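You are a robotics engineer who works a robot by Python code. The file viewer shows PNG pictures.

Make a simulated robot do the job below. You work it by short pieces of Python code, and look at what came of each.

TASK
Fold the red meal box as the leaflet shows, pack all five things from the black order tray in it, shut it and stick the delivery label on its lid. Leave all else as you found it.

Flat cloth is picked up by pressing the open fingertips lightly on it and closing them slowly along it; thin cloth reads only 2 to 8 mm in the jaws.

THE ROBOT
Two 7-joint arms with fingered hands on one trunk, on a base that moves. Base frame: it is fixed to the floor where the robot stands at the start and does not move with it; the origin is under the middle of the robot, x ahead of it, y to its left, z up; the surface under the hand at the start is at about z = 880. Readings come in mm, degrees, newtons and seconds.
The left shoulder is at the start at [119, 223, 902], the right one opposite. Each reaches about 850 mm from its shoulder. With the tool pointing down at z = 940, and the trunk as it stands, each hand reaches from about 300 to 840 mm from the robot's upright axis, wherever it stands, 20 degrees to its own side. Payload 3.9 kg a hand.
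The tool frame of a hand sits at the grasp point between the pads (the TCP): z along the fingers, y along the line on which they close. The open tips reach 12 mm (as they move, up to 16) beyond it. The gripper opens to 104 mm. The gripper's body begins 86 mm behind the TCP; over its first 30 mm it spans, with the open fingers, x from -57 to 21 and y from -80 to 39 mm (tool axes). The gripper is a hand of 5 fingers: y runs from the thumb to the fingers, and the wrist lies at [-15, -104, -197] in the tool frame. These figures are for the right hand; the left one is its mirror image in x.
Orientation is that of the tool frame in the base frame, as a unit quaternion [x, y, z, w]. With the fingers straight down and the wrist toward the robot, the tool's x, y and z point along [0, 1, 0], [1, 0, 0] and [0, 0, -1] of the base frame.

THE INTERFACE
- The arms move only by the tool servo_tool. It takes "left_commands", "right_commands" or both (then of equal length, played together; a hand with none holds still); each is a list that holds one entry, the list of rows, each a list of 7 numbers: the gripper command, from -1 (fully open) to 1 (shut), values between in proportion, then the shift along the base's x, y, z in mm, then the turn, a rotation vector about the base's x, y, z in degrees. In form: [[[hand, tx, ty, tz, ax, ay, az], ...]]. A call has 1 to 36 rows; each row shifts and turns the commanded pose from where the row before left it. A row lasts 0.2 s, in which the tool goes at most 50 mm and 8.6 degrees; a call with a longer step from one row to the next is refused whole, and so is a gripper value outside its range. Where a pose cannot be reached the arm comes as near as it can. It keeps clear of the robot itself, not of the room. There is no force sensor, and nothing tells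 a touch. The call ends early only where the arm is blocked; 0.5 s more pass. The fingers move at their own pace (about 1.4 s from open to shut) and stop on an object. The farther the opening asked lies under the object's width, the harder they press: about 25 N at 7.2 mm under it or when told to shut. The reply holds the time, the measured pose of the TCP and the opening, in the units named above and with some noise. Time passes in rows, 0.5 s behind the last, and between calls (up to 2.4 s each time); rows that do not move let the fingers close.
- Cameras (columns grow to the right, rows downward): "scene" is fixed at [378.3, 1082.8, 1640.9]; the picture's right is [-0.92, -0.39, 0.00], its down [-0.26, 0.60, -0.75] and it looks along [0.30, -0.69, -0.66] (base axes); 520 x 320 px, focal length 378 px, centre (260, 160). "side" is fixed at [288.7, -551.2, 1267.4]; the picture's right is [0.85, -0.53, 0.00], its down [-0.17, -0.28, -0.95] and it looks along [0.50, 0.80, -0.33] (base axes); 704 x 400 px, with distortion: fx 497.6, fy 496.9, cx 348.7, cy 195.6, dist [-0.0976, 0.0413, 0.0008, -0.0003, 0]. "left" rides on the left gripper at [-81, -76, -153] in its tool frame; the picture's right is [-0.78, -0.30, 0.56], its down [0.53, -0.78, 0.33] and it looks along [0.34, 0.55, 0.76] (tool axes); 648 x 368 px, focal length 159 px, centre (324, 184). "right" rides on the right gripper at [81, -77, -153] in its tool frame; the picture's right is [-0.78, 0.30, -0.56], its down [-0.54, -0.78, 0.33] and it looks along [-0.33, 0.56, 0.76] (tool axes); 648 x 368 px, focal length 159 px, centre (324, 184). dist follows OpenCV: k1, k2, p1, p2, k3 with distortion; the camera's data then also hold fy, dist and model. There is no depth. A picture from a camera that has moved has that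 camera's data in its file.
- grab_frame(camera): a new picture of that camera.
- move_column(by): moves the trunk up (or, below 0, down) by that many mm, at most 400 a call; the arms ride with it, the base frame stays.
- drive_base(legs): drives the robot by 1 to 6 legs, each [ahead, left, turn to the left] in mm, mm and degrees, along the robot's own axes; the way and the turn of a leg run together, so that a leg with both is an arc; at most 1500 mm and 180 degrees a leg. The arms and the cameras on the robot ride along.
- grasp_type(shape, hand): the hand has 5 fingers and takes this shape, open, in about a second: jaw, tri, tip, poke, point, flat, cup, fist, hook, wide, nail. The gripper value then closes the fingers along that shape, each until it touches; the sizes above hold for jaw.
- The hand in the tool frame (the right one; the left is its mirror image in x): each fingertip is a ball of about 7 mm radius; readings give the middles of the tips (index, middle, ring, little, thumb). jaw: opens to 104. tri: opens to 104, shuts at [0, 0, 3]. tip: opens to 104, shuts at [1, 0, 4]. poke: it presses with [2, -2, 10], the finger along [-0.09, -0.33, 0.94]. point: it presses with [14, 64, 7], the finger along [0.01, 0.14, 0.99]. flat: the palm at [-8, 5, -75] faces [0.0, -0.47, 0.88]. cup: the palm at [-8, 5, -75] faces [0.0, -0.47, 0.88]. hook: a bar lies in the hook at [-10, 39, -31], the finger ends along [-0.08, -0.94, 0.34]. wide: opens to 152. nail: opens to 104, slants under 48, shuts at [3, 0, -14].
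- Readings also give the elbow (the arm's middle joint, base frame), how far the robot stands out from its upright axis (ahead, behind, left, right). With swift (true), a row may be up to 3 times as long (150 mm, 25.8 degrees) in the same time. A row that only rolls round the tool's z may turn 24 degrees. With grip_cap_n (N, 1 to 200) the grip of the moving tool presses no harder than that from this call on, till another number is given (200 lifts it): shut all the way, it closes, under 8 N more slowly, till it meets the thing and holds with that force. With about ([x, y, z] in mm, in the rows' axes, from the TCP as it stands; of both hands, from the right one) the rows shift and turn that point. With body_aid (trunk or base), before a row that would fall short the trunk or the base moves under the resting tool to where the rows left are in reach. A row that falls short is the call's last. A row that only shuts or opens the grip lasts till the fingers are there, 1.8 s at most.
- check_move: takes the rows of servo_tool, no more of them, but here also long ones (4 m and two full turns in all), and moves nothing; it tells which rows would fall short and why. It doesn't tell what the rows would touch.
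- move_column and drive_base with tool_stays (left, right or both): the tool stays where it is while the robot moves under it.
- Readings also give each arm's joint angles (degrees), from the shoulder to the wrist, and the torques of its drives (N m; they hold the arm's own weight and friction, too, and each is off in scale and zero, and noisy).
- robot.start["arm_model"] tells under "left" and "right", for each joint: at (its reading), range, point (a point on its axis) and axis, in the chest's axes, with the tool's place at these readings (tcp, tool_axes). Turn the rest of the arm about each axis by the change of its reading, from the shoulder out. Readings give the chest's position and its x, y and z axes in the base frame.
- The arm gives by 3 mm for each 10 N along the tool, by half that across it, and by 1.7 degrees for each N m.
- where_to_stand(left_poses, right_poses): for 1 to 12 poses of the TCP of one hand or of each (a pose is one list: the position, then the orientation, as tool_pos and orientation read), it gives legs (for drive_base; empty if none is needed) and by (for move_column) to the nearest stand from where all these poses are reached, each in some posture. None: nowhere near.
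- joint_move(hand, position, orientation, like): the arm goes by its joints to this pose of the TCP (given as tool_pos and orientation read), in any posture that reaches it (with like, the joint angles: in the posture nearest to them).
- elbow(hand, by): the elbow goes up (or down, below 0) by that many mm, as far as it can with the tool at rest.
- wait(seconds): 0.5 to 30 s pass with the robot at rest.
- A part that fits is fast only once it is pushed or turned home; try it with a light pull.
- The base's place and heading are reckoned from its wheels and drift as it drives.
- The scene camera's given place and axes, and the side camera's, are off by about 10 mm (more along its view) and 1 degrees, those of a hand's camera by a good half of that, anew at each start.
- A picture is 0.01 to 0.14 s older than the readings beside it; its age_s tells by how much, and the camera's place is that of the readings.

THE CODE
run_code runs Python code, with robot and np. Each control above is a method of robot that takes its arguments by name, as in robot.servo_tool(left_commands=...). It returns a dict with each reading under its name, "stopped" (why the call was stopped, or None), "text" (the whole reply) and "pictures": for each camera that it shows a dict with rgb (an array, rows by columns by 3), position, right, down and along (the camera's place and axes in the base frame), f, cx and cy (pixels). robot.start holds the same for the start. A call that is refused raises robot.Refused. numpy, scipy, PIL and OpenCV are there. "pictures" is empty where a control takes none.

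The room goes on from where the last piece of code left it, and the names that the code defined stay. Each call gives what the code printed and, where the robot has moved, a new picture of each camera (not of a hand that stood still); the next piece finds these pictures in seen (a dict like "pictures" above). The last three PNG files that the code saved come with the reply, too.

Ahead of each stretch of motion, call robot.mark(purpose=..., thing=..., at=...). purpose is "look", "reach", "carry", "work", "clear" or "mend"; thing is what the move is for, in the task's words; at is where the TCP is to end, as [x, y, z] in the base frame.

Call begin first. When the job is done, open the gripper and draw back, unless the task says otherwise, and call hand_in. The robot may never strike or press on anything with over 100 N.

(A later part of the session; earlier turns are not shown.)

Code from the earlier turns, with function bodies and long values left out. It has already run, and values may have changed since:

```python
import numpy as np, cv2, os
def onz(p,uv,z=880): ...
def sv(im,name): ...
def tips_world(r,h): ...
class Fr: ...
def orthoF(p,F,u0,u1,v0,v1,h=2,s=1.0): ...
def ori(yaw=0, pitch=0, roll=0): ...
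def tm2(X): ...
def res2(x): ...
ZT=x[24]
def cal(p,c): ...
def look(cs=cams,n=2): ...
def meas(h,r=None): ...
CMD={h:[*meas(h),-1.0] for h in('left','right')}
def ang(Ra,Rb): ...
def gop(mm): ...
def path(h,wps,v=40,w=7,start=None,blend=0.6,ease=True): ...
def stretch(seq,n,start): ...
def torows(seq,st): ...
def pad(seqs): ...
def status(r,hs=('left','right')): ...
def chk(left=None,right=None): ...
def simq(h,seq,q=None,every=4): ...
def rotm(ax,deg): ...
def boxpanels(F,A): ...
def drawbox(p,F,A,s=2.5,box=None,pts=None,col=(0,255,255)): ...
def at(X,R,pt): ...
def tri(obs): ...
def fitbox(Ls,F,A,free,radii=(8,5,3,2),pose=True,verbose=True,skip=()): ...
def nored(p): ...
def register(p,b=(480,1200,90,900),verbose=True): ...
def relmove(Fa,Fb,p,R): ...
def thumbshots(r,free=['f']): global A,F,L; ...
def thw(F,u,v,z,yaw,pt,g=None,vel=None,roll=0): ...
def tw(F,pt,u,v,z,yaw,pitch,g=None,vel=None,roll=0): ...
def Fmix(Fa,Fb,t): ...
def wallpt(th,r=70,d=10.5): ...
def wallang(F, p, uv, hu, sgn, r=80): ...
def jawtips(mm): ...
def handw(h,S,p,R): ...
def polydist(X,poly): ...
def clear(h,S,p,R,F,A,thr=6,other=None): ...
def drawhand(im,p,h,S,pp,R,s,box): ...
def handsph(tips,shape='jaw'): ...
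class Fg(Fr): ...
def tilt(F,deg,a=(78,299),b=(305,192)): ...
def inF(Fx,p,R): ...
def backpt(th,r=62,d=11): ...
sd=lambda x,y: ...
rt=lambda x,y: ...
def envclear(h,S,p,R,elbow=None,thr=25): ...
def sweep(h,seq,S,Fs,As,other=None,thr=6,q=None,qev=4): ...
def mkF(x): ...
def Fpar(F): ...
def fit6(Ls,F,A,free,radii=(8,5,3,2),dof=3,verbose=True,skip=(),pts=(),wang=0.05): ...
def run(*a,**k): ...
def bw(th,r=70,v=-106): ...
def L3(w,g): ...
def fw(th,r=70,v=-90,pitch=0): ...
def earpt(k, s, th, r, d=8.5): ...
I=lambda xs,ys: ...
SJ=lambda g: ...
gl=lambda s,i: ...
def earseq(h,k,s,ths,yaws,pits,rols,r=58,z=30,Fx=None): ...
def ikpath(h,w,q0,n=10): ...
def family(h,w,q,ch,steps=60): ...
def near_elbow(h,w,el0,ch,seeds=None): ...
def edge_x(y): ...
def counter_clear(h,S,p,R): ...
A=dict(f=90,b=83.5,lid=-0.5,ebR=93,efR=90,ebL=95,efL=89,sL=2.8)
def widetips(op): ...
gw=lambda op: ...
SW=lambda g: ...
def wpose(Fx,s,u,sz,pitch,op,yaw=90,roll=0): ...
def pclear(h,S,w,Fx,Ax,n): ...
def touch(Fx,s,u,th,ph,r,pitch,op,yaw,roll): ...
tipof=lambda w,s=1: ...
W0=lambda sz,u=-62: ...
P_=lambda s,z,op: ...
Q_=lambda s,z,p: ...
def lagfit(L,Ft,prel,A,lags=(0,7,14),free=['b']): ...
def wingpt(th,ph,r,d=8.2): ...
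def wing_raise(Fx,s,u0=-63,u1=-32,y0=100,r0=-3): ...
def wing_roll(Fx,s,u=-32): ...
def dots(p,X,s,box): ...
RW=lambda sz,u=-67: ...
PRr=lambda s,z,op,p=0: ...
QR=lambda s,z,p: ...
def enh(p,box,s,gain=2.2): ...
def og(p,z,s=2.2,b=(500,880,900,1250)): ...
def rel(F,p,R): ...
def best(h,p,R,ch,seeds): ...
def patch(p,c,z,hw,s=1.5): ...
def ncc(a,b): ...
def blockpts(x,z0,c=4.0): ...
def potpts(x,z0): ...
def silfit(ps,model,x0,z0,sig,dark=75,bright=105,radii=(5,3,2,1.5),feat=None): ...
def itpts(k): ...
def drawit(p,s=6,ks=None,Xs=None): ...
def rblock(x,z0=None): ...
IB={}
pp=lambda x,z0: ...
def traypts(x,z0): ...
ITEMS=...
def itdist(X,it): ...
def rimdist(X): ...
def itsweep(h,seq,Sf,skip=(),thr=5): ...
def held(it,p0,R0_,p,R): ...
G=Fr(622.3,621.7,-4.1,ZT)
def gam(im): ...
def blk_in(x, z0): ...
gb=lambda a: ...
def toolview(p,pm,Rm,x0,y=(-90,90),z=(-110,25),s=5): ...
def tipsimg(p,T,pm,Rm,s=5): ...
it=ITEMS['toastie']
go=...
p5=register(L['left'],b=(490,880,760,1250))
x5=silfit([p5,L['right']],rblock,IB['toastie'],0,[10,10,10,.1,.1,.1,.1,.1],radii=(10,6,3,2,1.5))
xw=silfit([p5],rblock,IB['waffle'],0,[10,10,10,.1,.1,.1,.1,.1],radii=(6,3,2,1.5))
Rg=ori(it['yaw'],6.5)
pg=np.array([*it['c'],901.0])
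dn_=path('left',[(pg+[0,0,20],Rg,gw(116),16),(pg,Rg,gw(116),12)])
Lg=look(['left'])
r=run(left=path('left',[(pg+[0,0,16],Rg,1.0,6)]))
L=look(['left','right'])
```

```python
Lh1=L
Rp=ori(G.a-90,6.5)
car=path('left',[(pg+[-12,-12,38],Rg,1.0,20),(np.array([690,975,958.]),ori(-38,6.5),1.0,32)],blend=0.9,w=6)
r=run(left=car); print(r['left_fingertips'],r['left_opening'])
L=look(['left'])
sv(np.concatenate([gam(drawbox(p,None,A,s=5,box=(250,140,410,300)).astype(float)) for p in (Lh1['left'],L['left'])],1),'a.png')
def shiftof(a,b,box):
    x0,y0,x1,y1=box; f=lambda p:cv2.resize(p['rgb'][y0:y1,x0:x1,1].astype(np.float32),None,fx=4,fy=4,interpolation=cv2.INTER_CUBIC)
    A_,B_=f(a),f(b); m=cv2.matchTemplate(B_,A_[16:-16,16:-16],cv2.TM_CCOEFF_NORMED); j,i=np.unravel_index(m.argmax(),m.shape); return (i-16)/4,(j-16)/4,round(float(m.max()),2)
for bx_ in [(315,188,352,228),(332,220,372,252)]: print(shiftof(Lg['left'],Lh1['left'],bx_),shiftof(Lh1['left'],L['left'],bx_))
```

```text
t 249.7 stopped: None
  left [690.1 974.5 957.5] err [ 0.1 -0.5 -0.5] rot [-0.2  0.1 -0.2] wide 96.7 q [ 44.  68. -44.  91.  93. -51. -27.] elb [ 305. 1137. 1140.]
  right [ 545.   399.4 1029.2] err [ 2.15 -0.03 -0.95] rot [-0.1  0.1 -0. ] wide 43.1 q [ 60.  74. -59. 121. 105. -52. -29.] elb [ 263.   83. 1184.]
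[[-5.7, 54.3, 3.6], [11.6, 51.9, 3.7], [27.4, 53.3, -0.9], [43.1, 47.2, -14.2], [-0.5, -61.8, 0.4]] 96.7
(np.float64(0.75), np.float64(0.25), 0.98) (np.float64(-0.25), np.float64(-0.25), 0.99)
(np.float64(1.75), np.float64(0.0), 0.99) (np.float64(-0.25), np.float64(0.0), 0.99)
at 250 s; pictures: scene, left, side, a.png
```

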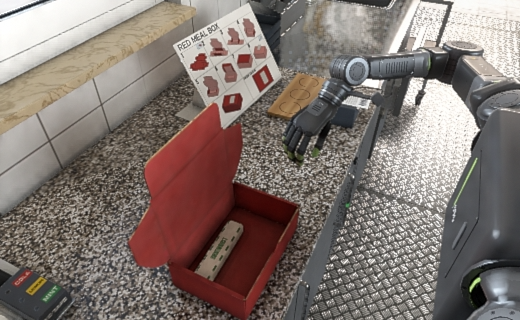

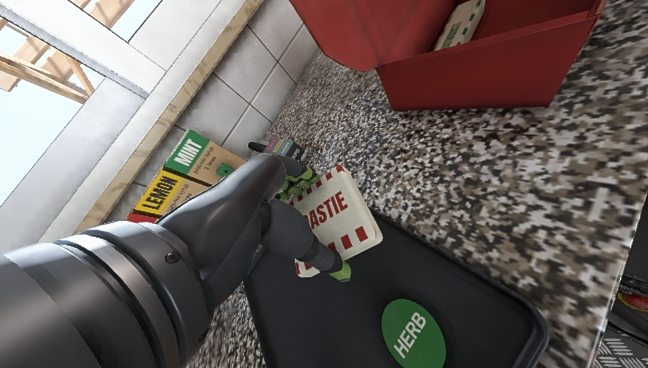

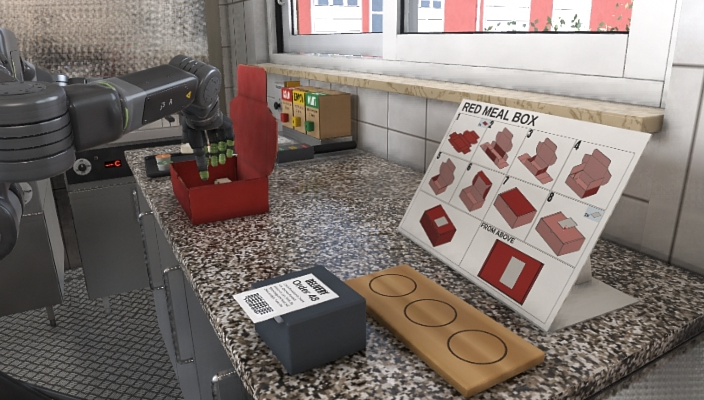

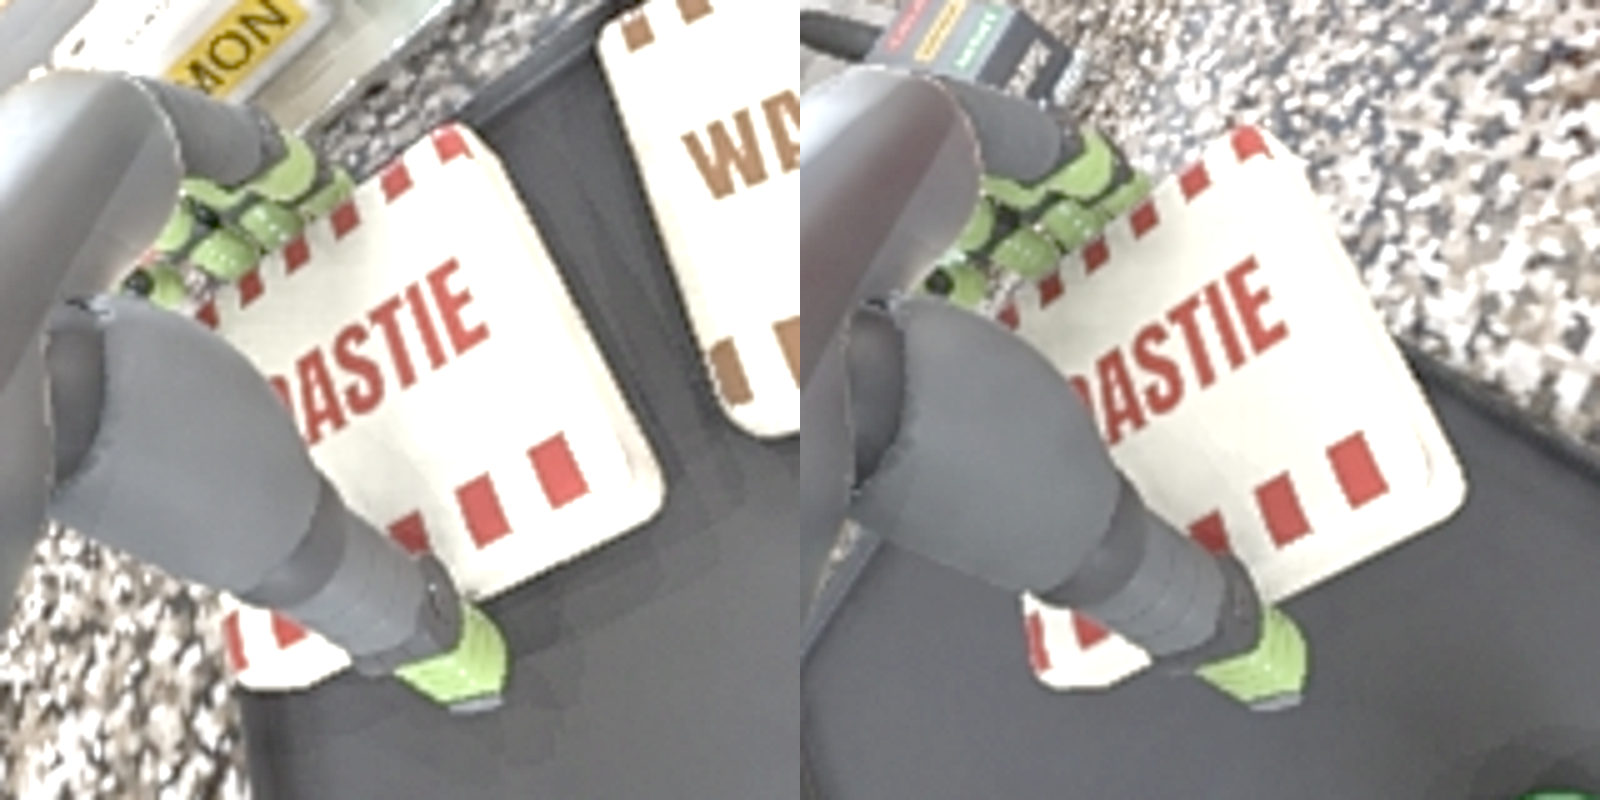

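```python
car=path('left',[(np.array([648,875,1004.]),ori(-60,6.5),1.0,34),(G.w([-24,85,120]),ori(G.a-86,6.5),1.0,36),(G.w([-28,49,106]),Rp,1.0,24)],blend=0.9,w=6.5)
for i,(p,R,g) in enumerate(car):
    X=held(it,pg+[0,0,2],Rg,p,R); d=min(polydist(X,P_).min() for P_ in boxpanels(G,A).values())
    if d<25: print(i,round(d,1))
r=run(left=car); print(r['left_fingertips'])
L=look()
rr=fit6(L,G,A,['b','lid','f'],radii=(5,3,2),dof=3)
pm,Rm=meas('left'); X=held(it,pg,Rg,pm,Rm)
xx=silfit([L['left'],L['right'],L['scene']],blk_in,np.zeros(6),0,[3,3,3,2,2,2],dark=60,bright=80,feat=gb,radii=(4,2,1.5))
Y=G.l(blk_in(xx,0)); print(Y.min(0),Y.max(0))
sv(drawit(L['left'],5,Xs=[blk_in(xx,0)]),'a.png'); sv(drawit(L['right'],8,Xs=[blk_in(xx,0)]),'b.png')
```

```text
5 22.1
6 22.1
8 17.2
9 19.3
10 16.4
t 252.9 stopped: None
  left [597.6 671.8 986.7] err [-0.28 -0.78 -0.15] rot [-0.4  0.1 -0.2] wide 98.6 q [ 58.  38. -55. 100.  95. -73. -41.] elb [ 431. 1022. 1094.]
  right [ 543.9  397.5 1029.7] err [ 1.05 -1.93 -0.45] rot [-0.1  0.2 -0. ] wide 43.1 q [ 60.  74. -59. 121. 105. -52. -29.] elb [ 263.   83. 1184.]
[[-5.7, 54.3, 3.6], [11.7, 53.5, 4.3], [26.8, 52.5, -0.2], [43.1, 47.2, -14.2], [-0.8, -59.7, 0.3]]
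pose [621.3 621.8  -4.  880.8   0.    0. ] {'b': 86.8, 'lid': -0.4, 'f': 90.1} n [202, 259, 180, 201] med 0.47
[ 0.7 -0.9  2.9 -1.8 -0.3 -0.6] [76, 59, 42] med 0.12
[-77.69  -2.28  85.12] [ 22.57  99.56 115.78]
at 253 s; pictures: scene, left, side, a.png, b.png
```

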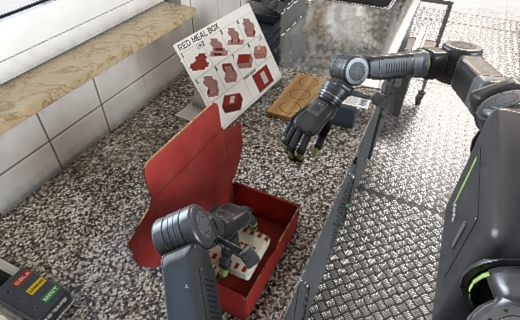

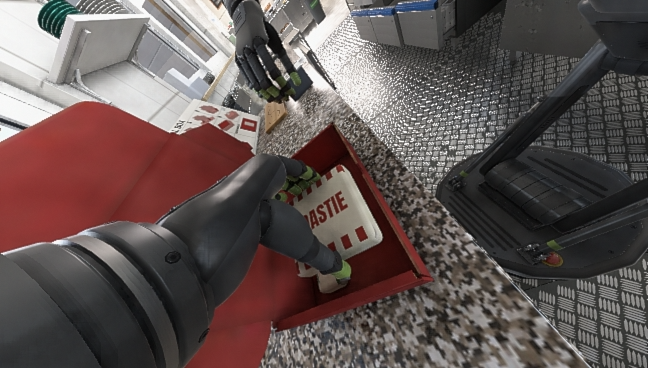

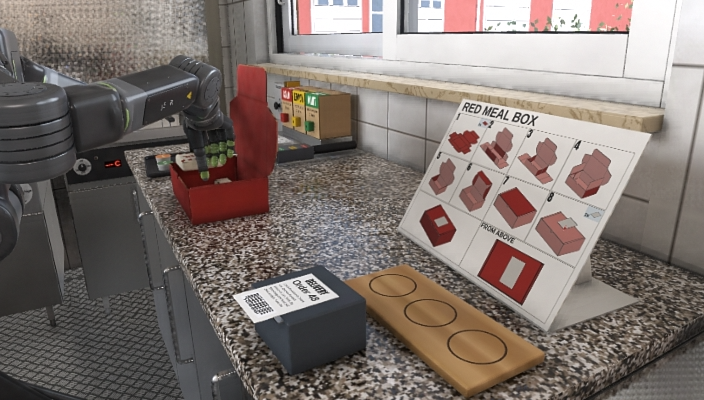

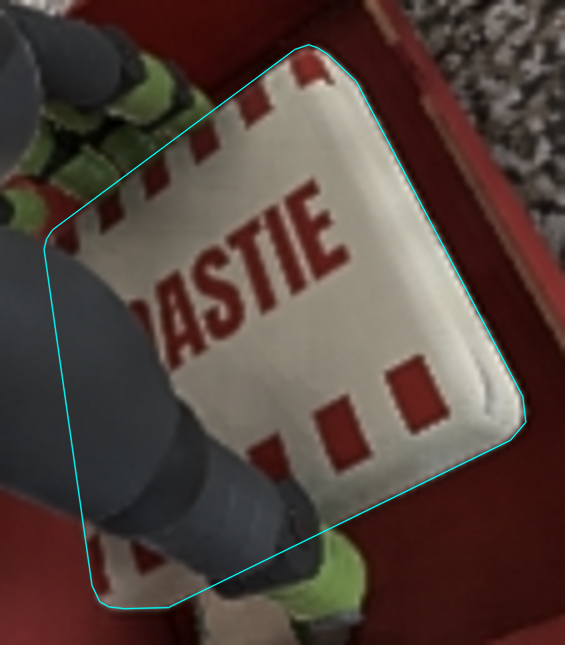

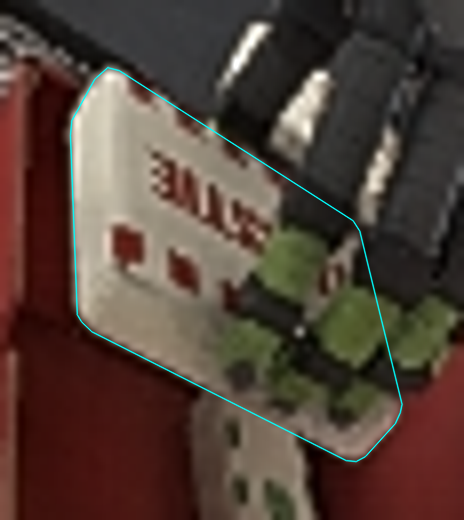

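```python
tgt=G.w([-21,48.5,22.3])
low=path('left',[(G.w([-33,48.5,62]),Rp,1.0,20),(G.w([-33.5,48.5,26]),Rp,1.0,11),(G.w([-22,48.5,24.5]),Rp,1.0,7),(tgt,Rp,1.0,4)],blend=0.4)
for p,R,g in low: print(G.l(p).round(1),end=' ')
robot.mark(purpose='carry',thing='toastie packet',at=list(map(float,tgt)))
r=run(left=low); print(r['left_fingertips'])
L=look()
rr=fit6(L,G,A,['b','lid'],radii=(5,3,2),dof=3)
pm,Rm=meas('left'); X=held(it,pg,Rg,pm,Rm)
x2=silfit([L['left'],L['right'],L['scene']],blk_in,xx,0,[3,3,3,2,2,2],dark=50,bright=65,feat=gb,radii=(4,2,1.5))
Y=rr[0].l(blk_in(x2,0)); print(Y.min(0),Y.max(0))
sv(gam(drawbox(L['left'],None,A,s=4,box=(240,90,480,330)).astype(float)),'a.png'); sv(gam(drawbox(L['right'],None,A,s=7,box=(260,80,380,210)).astype(float)),'b.png')
```

```text
[-29.1  48.9  96.4] [-31.3  48.7  77.1] [-33.   48.5  60.1] [-33.2  48.5  49.1] [-33.3  48.5  38.4] [-33.1  48.5  28.3] [-27.9  48.5  25.3] [-22.2  48.5  23.9] [-21.   48.5  22.3] t 255.0 stopped: None
  left [605.4 669.3 903.9] err [ 0.58 -2.28  0.75] rot [-0.3  0.2 -0.3] wide 99.5 q [ 51.  36. -58.  94.  92. -67. -50.] elb [ 417. 1015. 1060.]
  right [ 543.6  397.4 1029.8] err [ 0.75 -2.03 -0.35] rot [-0.1  0.2 -0. ] wide 43.1 q [ 60.  74. -59. 121. 105. -52. -29.] elb [ 263.   83. 1184.]
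[[-5.7, 54.3, 3.6], [11.2, 51.9, 3.9], [27.8, 52.8, 0.0], [43.1, 47.2, -14.2], [-1.0, -59.9, 1.1]]
pose [621.2 622.4  -4.  880.8   0.    0. ] {'b': 86.9, 'lid': -0.8} n [197, 265, 167, 212] med 0.49
[ 3.8 -7.1  6.7 -6.5  1.6 -5.1] [19, 18, 15] med 0.508
[-68.7   -2.78  -5.67] [ 38.22 106.17  32.05]
at 255 s; pictures: scene, left, side, a.png, b.png
```

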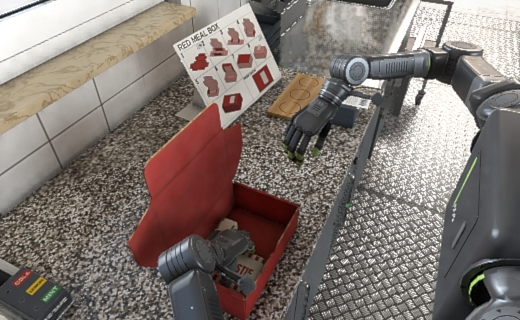

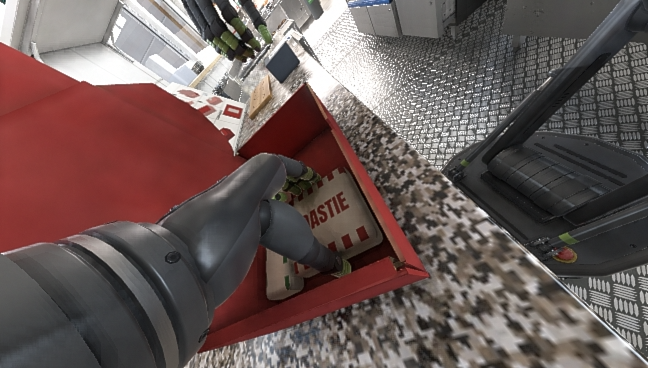

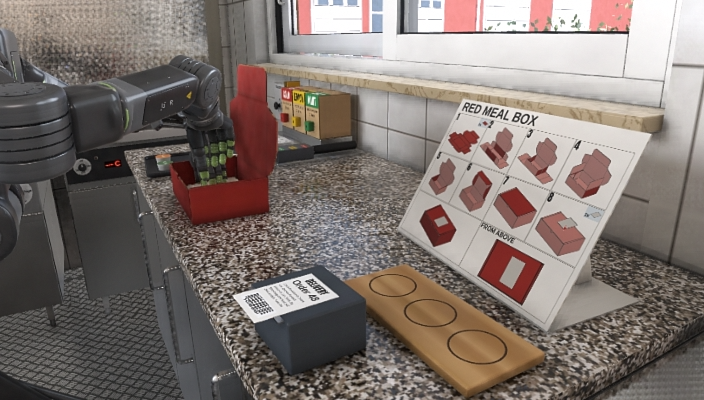

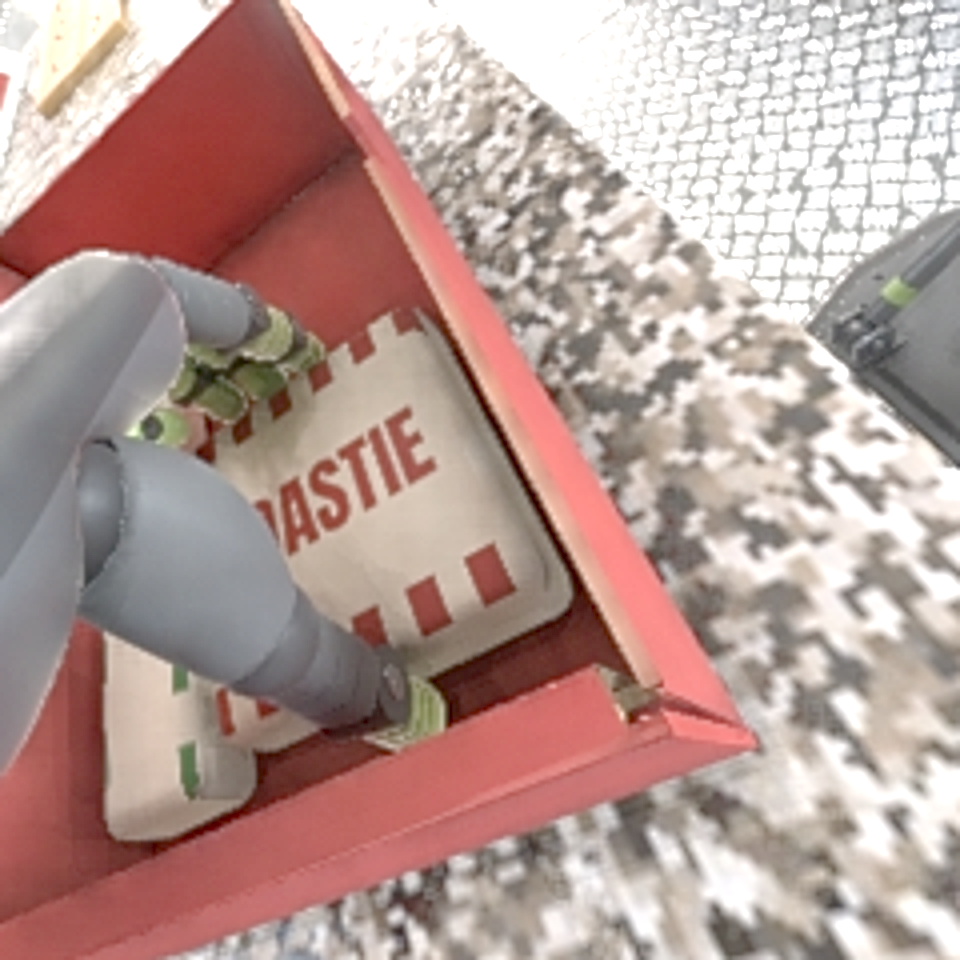

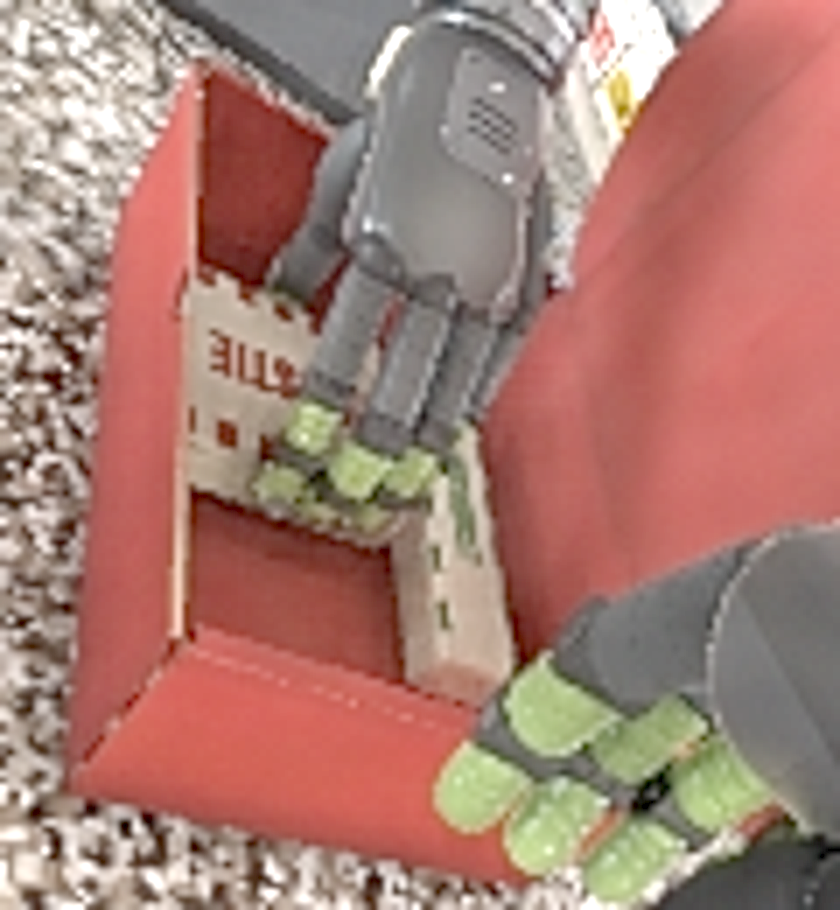

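```python
ITEMS.pop('toastie'); G=Fr(621.7,622.0,-4.05,ZT); A.update(b=87.0,lid=-0.7)
rel_=[[CMD['left'][0],Rp,gw(110)]]
it=ITEMS['herb']; Rg=ori(-80,3); pg=np.array([*it['c'],900.5])-Rg@[2,0,0]
go=path('left',[(G.w([-21,48,62]),Rp,gw(110),22),(G.w([-23,62,114]),ori(G.a-90,5),gw(100),32),(np.array([592,850,992.]),ori(-88,4),gw(75)),(pg+[0,-18,58],Rg,gw(64)),(pg+[0,0,36],Rg,gw(64),25)],start=rel_[0],blend=0.9)
itsweep('left',go+path('left',[(pg,Rg,gw(64),16)],start=go[-1]),SW); sweep('left',rel_+go,SW,G,A)
```

```text
it 17 [ 580. 1029.  900.] thumb-tray:1.2
0 [605. 672. 903.] [ 50.  36. -57.  94.  91. -67. -50.]  thumb-base:2 thumb-iL:4 thumb-table:4 
1 [605. 672. 914.]   thumb-iL:4 
2 [604. 673. 937.]   thumb-iL:3 
3 [604. 677. 964.]   thumb-efL:5 thumb-iL:0 
4 [603. 693. 986.] [ 59.  40. -55. 100.  96. -74. -43.]  thumb-sL:6 thumb-iL:5 
8 [592. 842. 991.] [ 52.  61. -48. 101. 107. -76. -55.]   
12 [582. 994. 960.] [ 36.  74. -36.  89. 115. -78. -74.]   
14 [ 580. 1029.  936.] [ 30.  72. -31.  83. 114. -80. -80.]
at 255 s; pictures: none, as the robot has not moved
```

```python
go=path('left',[(G.w([-21,46,60]),Rp,gw(108),22),(G.w([-22,46,108]),ori(G.a-90,5),gw(100),32),(np.array([592,850,996.]),ori(-88,4),gw(75)),(pg+[0,-18,58],Rg,gw(64)),(pg+[0,0,36],Rg,gw(64),25)],start=rel_[0],blend=0.7)
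sweep('left',rel_+go,SW,G,A,qev=99)
robot.mark(purpose='clear',thing='toastie packet',at=list(map(float,G.w([-22,46,108]))))
r=run(left=rel_,quiet=True); print(r['left_fingertips'])
robot.mark(purpose='reach',thing='herb pot',at=list(map(float,pg)))
r=run(left=go)
L=look(); H6=L
rr=fit6({c:L[c] for c in('scene','side','right')},G,A,['b','lid'],radii=(5,3,2),dof=3); G=Fr(*rr[0].o[:2],rr[0].a,ZT); A.update(rr[1])
def boxgrid(p,F,h,s=2.5):
    im=gam(orthoF(p,F,-100,100,-140,140,h=h,s=s).astype(float)).copy()
    for u in range(-80,81,20):
        for v in range(-120,121,20): cv2.circle(im,(int((140-v)*s),int((100-u)*s)),2,(255,255,0) if (u==0 or v==0) else (0,255,255),-1)
    return im
sv(np.concatenate([boxgrid(L['scene'],G,28),boxgrid(L['right'],G,28)],0),'b.png')
xh=silfit([L['left']],pp,IB['herb'],0,[10,10,.1,.1,.1,.1],bright=70,dark=60,radii=(5,3,2,1.5))
sv(drawit(L['left'],5,Xs=[pp(xh,0)]),'a.png')
```

```text
0 [605. 672. 903.] [ 50.  36. -57.  94.  91. -67. -50.]  thumb-base:2 thumb-iL:4 thumb-table:4 
1 [605. 671. 913.]   thumb-iL:5 
15 [ 580. 1029.  936.] [ 30.  72. -31.  83. 114. -80. -80.]   
[[-6.1, 57.2, 3.2], [11.3, 62.5, 2.3], [28.3, 61.7, -1.2], [43.6, 59.4, -20.8], [-0.7, -61.8, -0.2]]
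t 260.0 stopped: None
  left [ 580.1 1028.7  936.5] err [-0.12  0.13  0.  ] rot [-0.2  0.1 -0.4] wide 64.4 q [ 37.  75. -41.  83. 118. -77. -82.] elb [ 276. 1152. 1160.]
  right [ 543.2  400.4 1029.7] err [ 0.35  0.97 -0.45] rot [-0.1  0.1 -0. ] wide 43.1 q [ 60.  74. -59. 121. 105. -52. -29.] elb [ 265.   80. 1184.]
pose [621.7 621.3  -4.  880.8   0.    0. ] {'b': 87.1, 'lid': -0.9} n [257, 274, 233] med 0.38
[ 580.2 1028.3   25.1   21.5   19.8  886. ] [54] med 0.07600000000000001
at 260 s; pictures: scene, left, side, b.png, a.png
```

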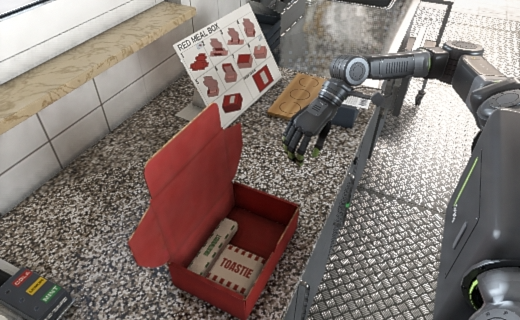

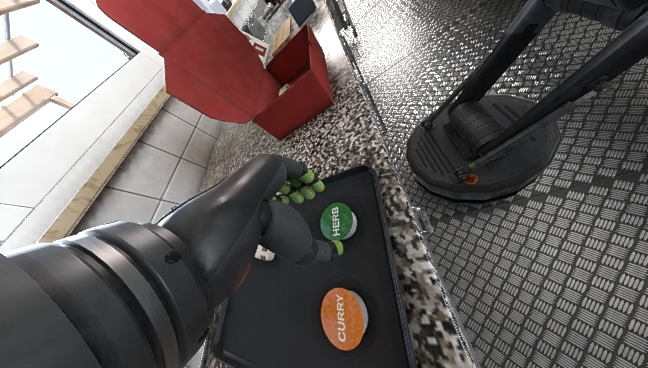

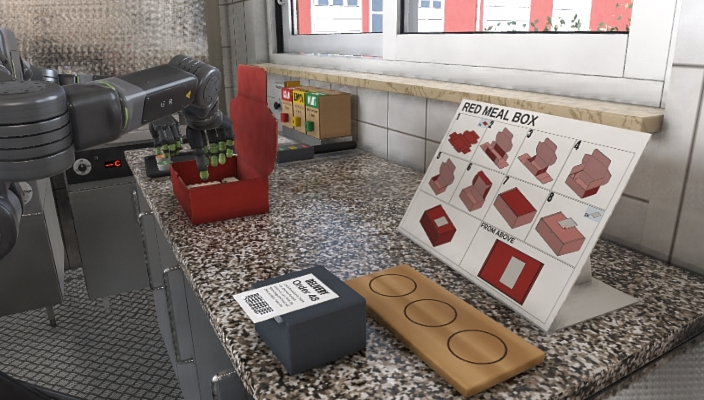

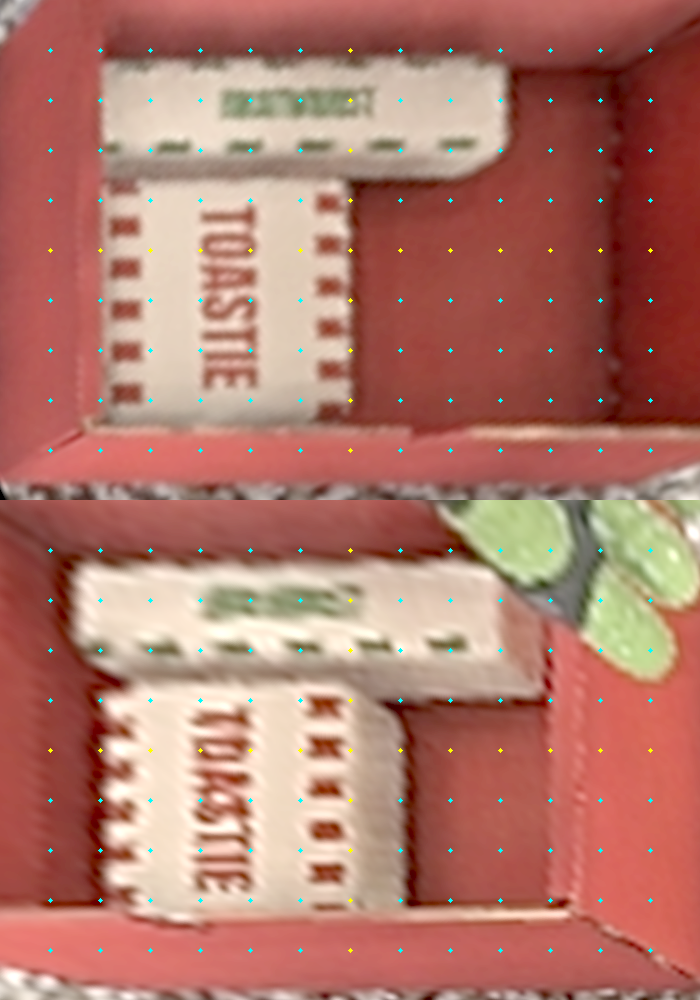

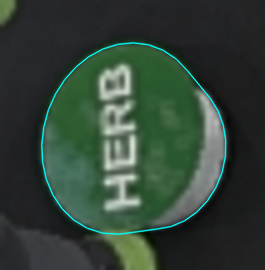

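```python
it['c']=np.array([581.0,1028.5]); pg=np.array([*it['c'],900.3])-Rg@[2,0,0]
robot.mark(purpose='reach',thing='herb pot',at=list(map(float,pg)))
r=run(left=path('left',[(pg,Rg,gw(64),14)])+[[pg,Rg,1.0]],grip_cap_n=8); print(r['left_fingertips'])
Lg=look(['left'])
sv(gam(drawbox(Lg['left'],None,A,s=6,box=(250,140,410,300),pts=tips_world(r,'left')).astype(float)),'a.png')
BOXIT={'toastie':dict(c=G.w([-20.5,49.5,0])[:2],yaw=G.a,L=99.5,W=101,z0=ZT+2.5,H=27,r=6),'long':dict(c=G.w([59,24,0])[:2],yaw=G.a,L=40,W=172,z0=ZT+2.5,H=27.5,r=6)}
ITEMS.update(BOXIT)
Rp=ori(G.a-90,3); tgt=G.w([-48,-60,18.3])-Rp@[2,0,0]
car=path('left',[(pg+[0,-4,40],Rg,1.0,20),(np.array([585,860,998.]),ori(-88,3),1.0),(G.w([-44,-20,116]),Rp,1.0),(G.w([-48,-56,88]),Rp,1.0,28),(tgt+[0,0,22],Rp,1.0,22),(tgt,Rp,1.0,11)],start=[pg,Rg,1.0],blend=0.8)
sweep('left',car+[[tgt,Rp,gw(57)]],lambda g:SW(gw(50) if g>0.99 else g),G,A,other=('right',SW(gw(44)),*CMD['right'][:2])); itsweep('left',car+[[tgt,Rp,gw(57)]],lambda g:SW(gw(50) if g>0.99 else g),skip=('herb',))
for i,(p,R,g) in enumerate(car):
    X=held(it,pg,Rg,p,R); d=min(polydist(X,P_).min() for P_ in boxpanels(G,A).values())
    if d<20: print(i,round(d,1))
```

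```text
t 263.4 stopped: None
  left [ 579.2 1027.7  900.2] err [ 0.17 -0.45 -0.1 ] rot [-0.1  0.1 -0.4] wide 38.0 q [ 36.  74. -45.  81. 119. -73. -86.] elb [ 278. 1151. 1150.]
  right [ 543.2  400.3 1029.7] err [ 0.35  0.87 -0.45] rot [-0.1  0.1 -0. ] wide 43.1 q [ 60.  74. -59. 121. 105. -52. -29.] elb [ 264.   82. 1184.]
[[-5.9, 25.8, 4.5], [11.6, 25.9, 3.6], [26.6, 18.9, -0.1], [41.6, 21.5, -12.2], [0.6, -30.2, 2.9]]
0 [ 579. 1027.  910.] [ 33.  73. -40.  82. 117. -75. -84.]   
4 [582. 934. 972.] [ 38.  68. -34.  96. 109. -80. -65.]   
8 [582. 782. 998.] [ 53.  53. -48. 106. 100. -77. -45.]   
12 [577. 627. 996.] [ 64.  33. -62. 104.  90. -71. -30.]   
16 [568. 566. 932.] [ 60.  25. -69.  98.  81. -64. -29.]  mid-iR:6 
17 [568. 565. 916.]   mid-iR:4 
18 [568. 565. 905.]   mid-iR:4 
19 [568. 565. 899.]   thumb-base:2 mid-iR:4 thumb-table:5 
20 [568. 565. 899.] [ 55.  24. -68.  96.  79. -63. -32.]  thumb-base:2 mid-iR:2 thumb-table:4 
8 20.0
9 19.4
15 18.0
16 16.4
17 15.4
18 7.4
19 2.0
at 263 s; pictures: scene, left, side, a.png
```

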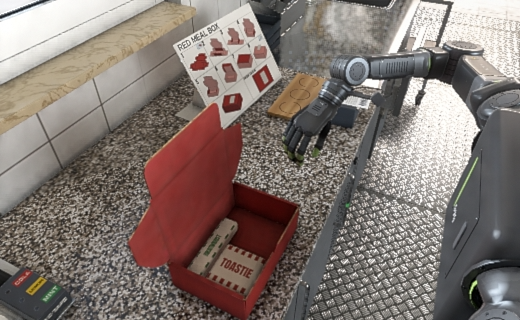

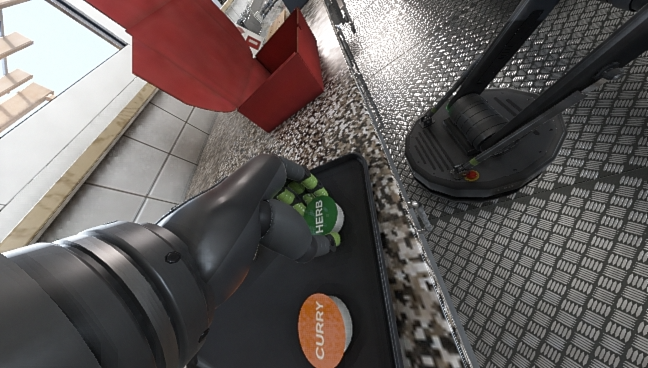

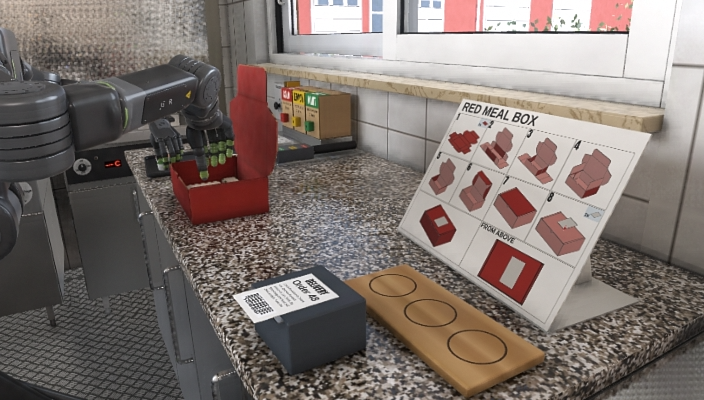

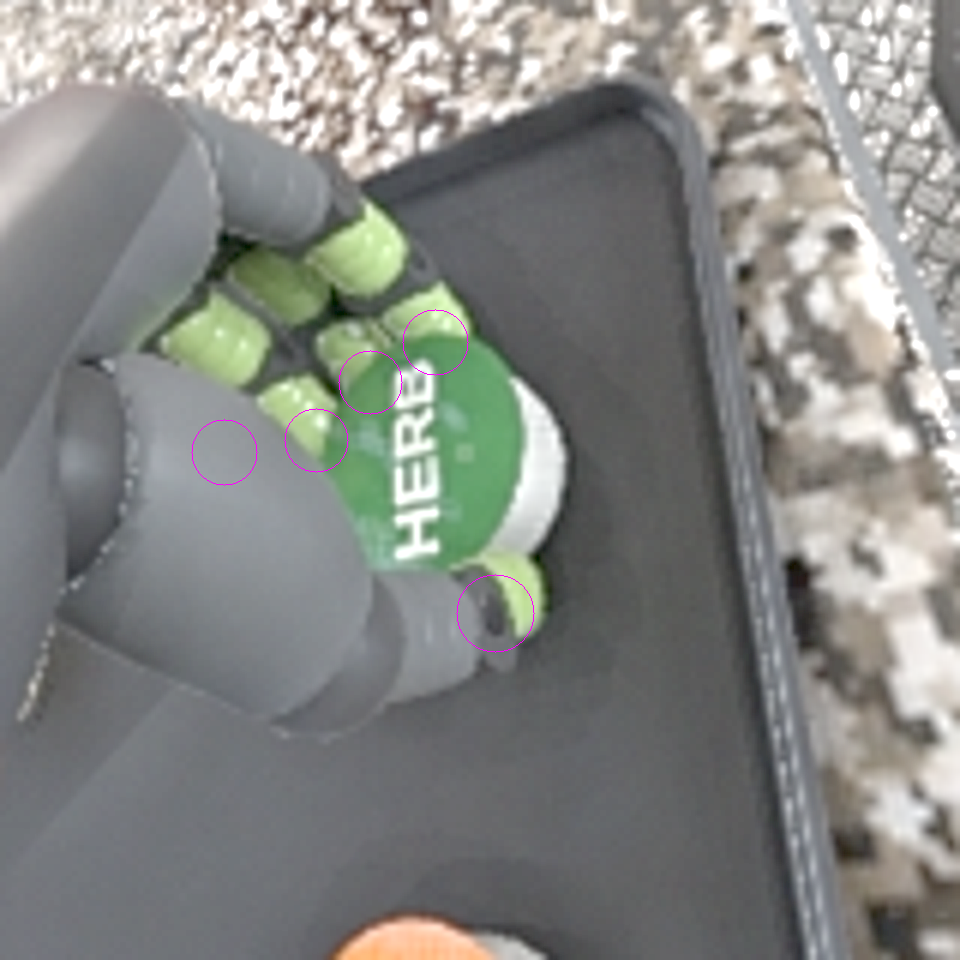

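```python
tgt=G.w([-48,-58,17.8])-Rp@[2,0,0]
car=path('left',[(pg+[0,-4,40],Rg,1.0,20),(np.array([585,860,998.]),ori(-88,3),1.0),(G.w([-44,-20,116]),Rp,1.0),(G.w([-49,-55,88]),Rp,1.0,28),(tgt+[0,0,22],Rp,1.0,22),(tgt,Rp,1.0,11)],blend=0.8)
robot.mark(purpose='carry',thing='herb pot',at=list(map(float,tgt)))
r=run(left=car); print(r['left_fingertips'])
L=look()
sv(gam(drawbox(L['left'],None,A,s=4,box=(240,90,480,330)).astype(float)),'a.png')
sv(np.concatenate([boxgrid(L['scene'],G,23),boxgrid(L['left'],G,23)],0),'b.png')
```

```text
t 268.6 stopped: None
  left [569.2 566.1 898. ] err [ 1.33 -0.79 -0.65] rot [-0.4  0.1  0.2] wide 0.0 q [ 53.  24. -66.  96.  77. -65. -32.] elb [ 451.  946. 1051.]
  right [ 545.3  398.9 1029.2] err [ 2.45 -0.53 -0.95] rot [-0.1  0.2 -0. ] wide 43.1 q [ 60.  74. -59. 121. 104. -52. -29.] elb [ 264.   82. 1184.]
[[-5.9, 0.9, 4.3], [11.3, 1.6, 3.3], [26.9, 4.0, -0.3], [41.9, 6.4, -12.8], [1.0, -6.5, 2.8]]
at 269 s; pictures: scene, left, side, a.png, b.png
```

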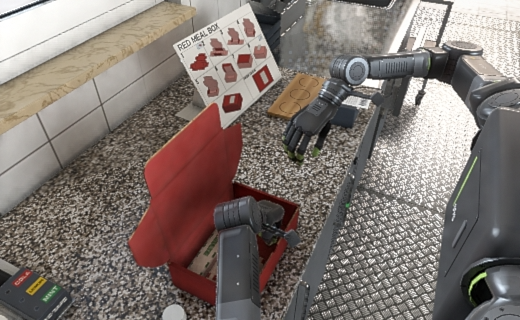

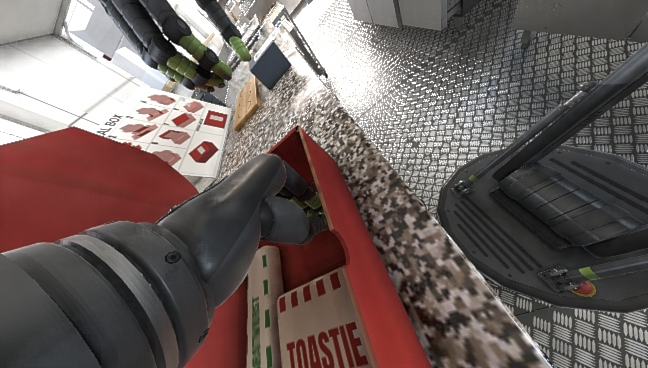

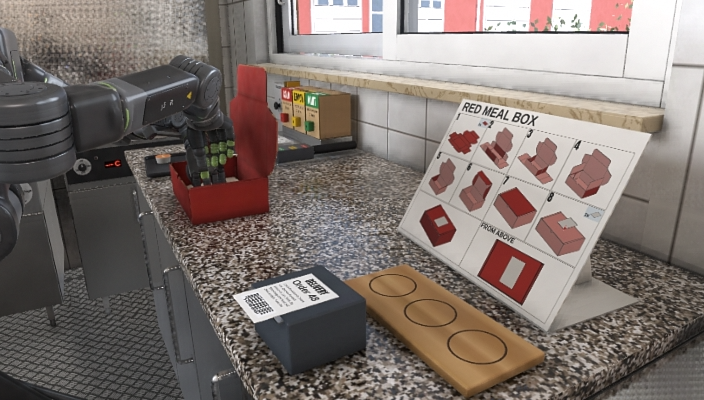

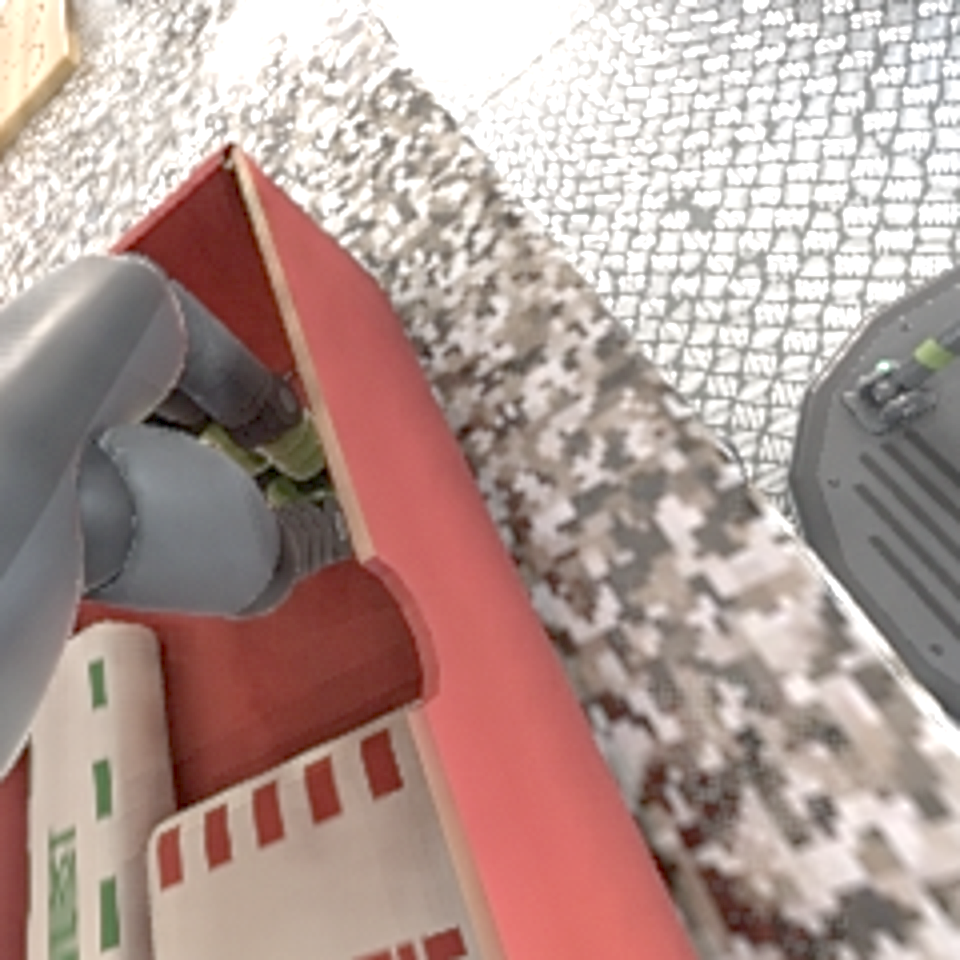

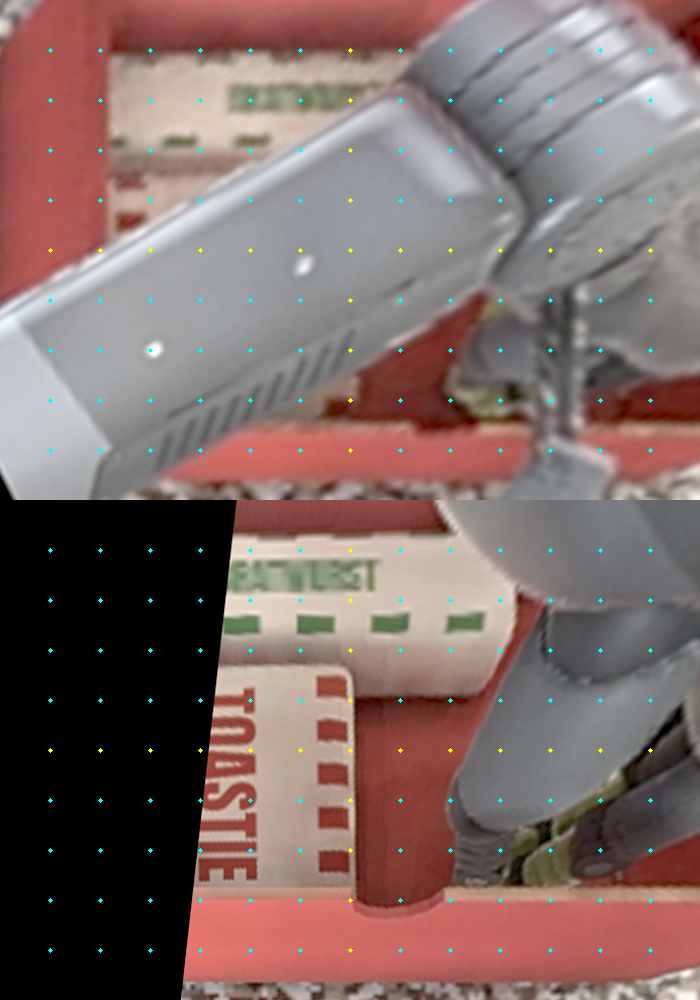

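```python
L=look(n=4)
sv(gam(drawbox(L['scene'],None,A,s=12,box=(140,270,230,320)).astype(float)),'a.png')
sv(drawbox(L['right'],None,A,s=8,box=(250,20,390,140)),'b.png')
sv(drawbox(L['side'],None,A,s=8,box=(130,120,330,220)),'c.png')
print(onz(L['scene'],[173,313],ZT+20))
```

```text
[[680.36 807.93 900.85]]
at 272 s; pictures: a.png, b.png, c.png
```

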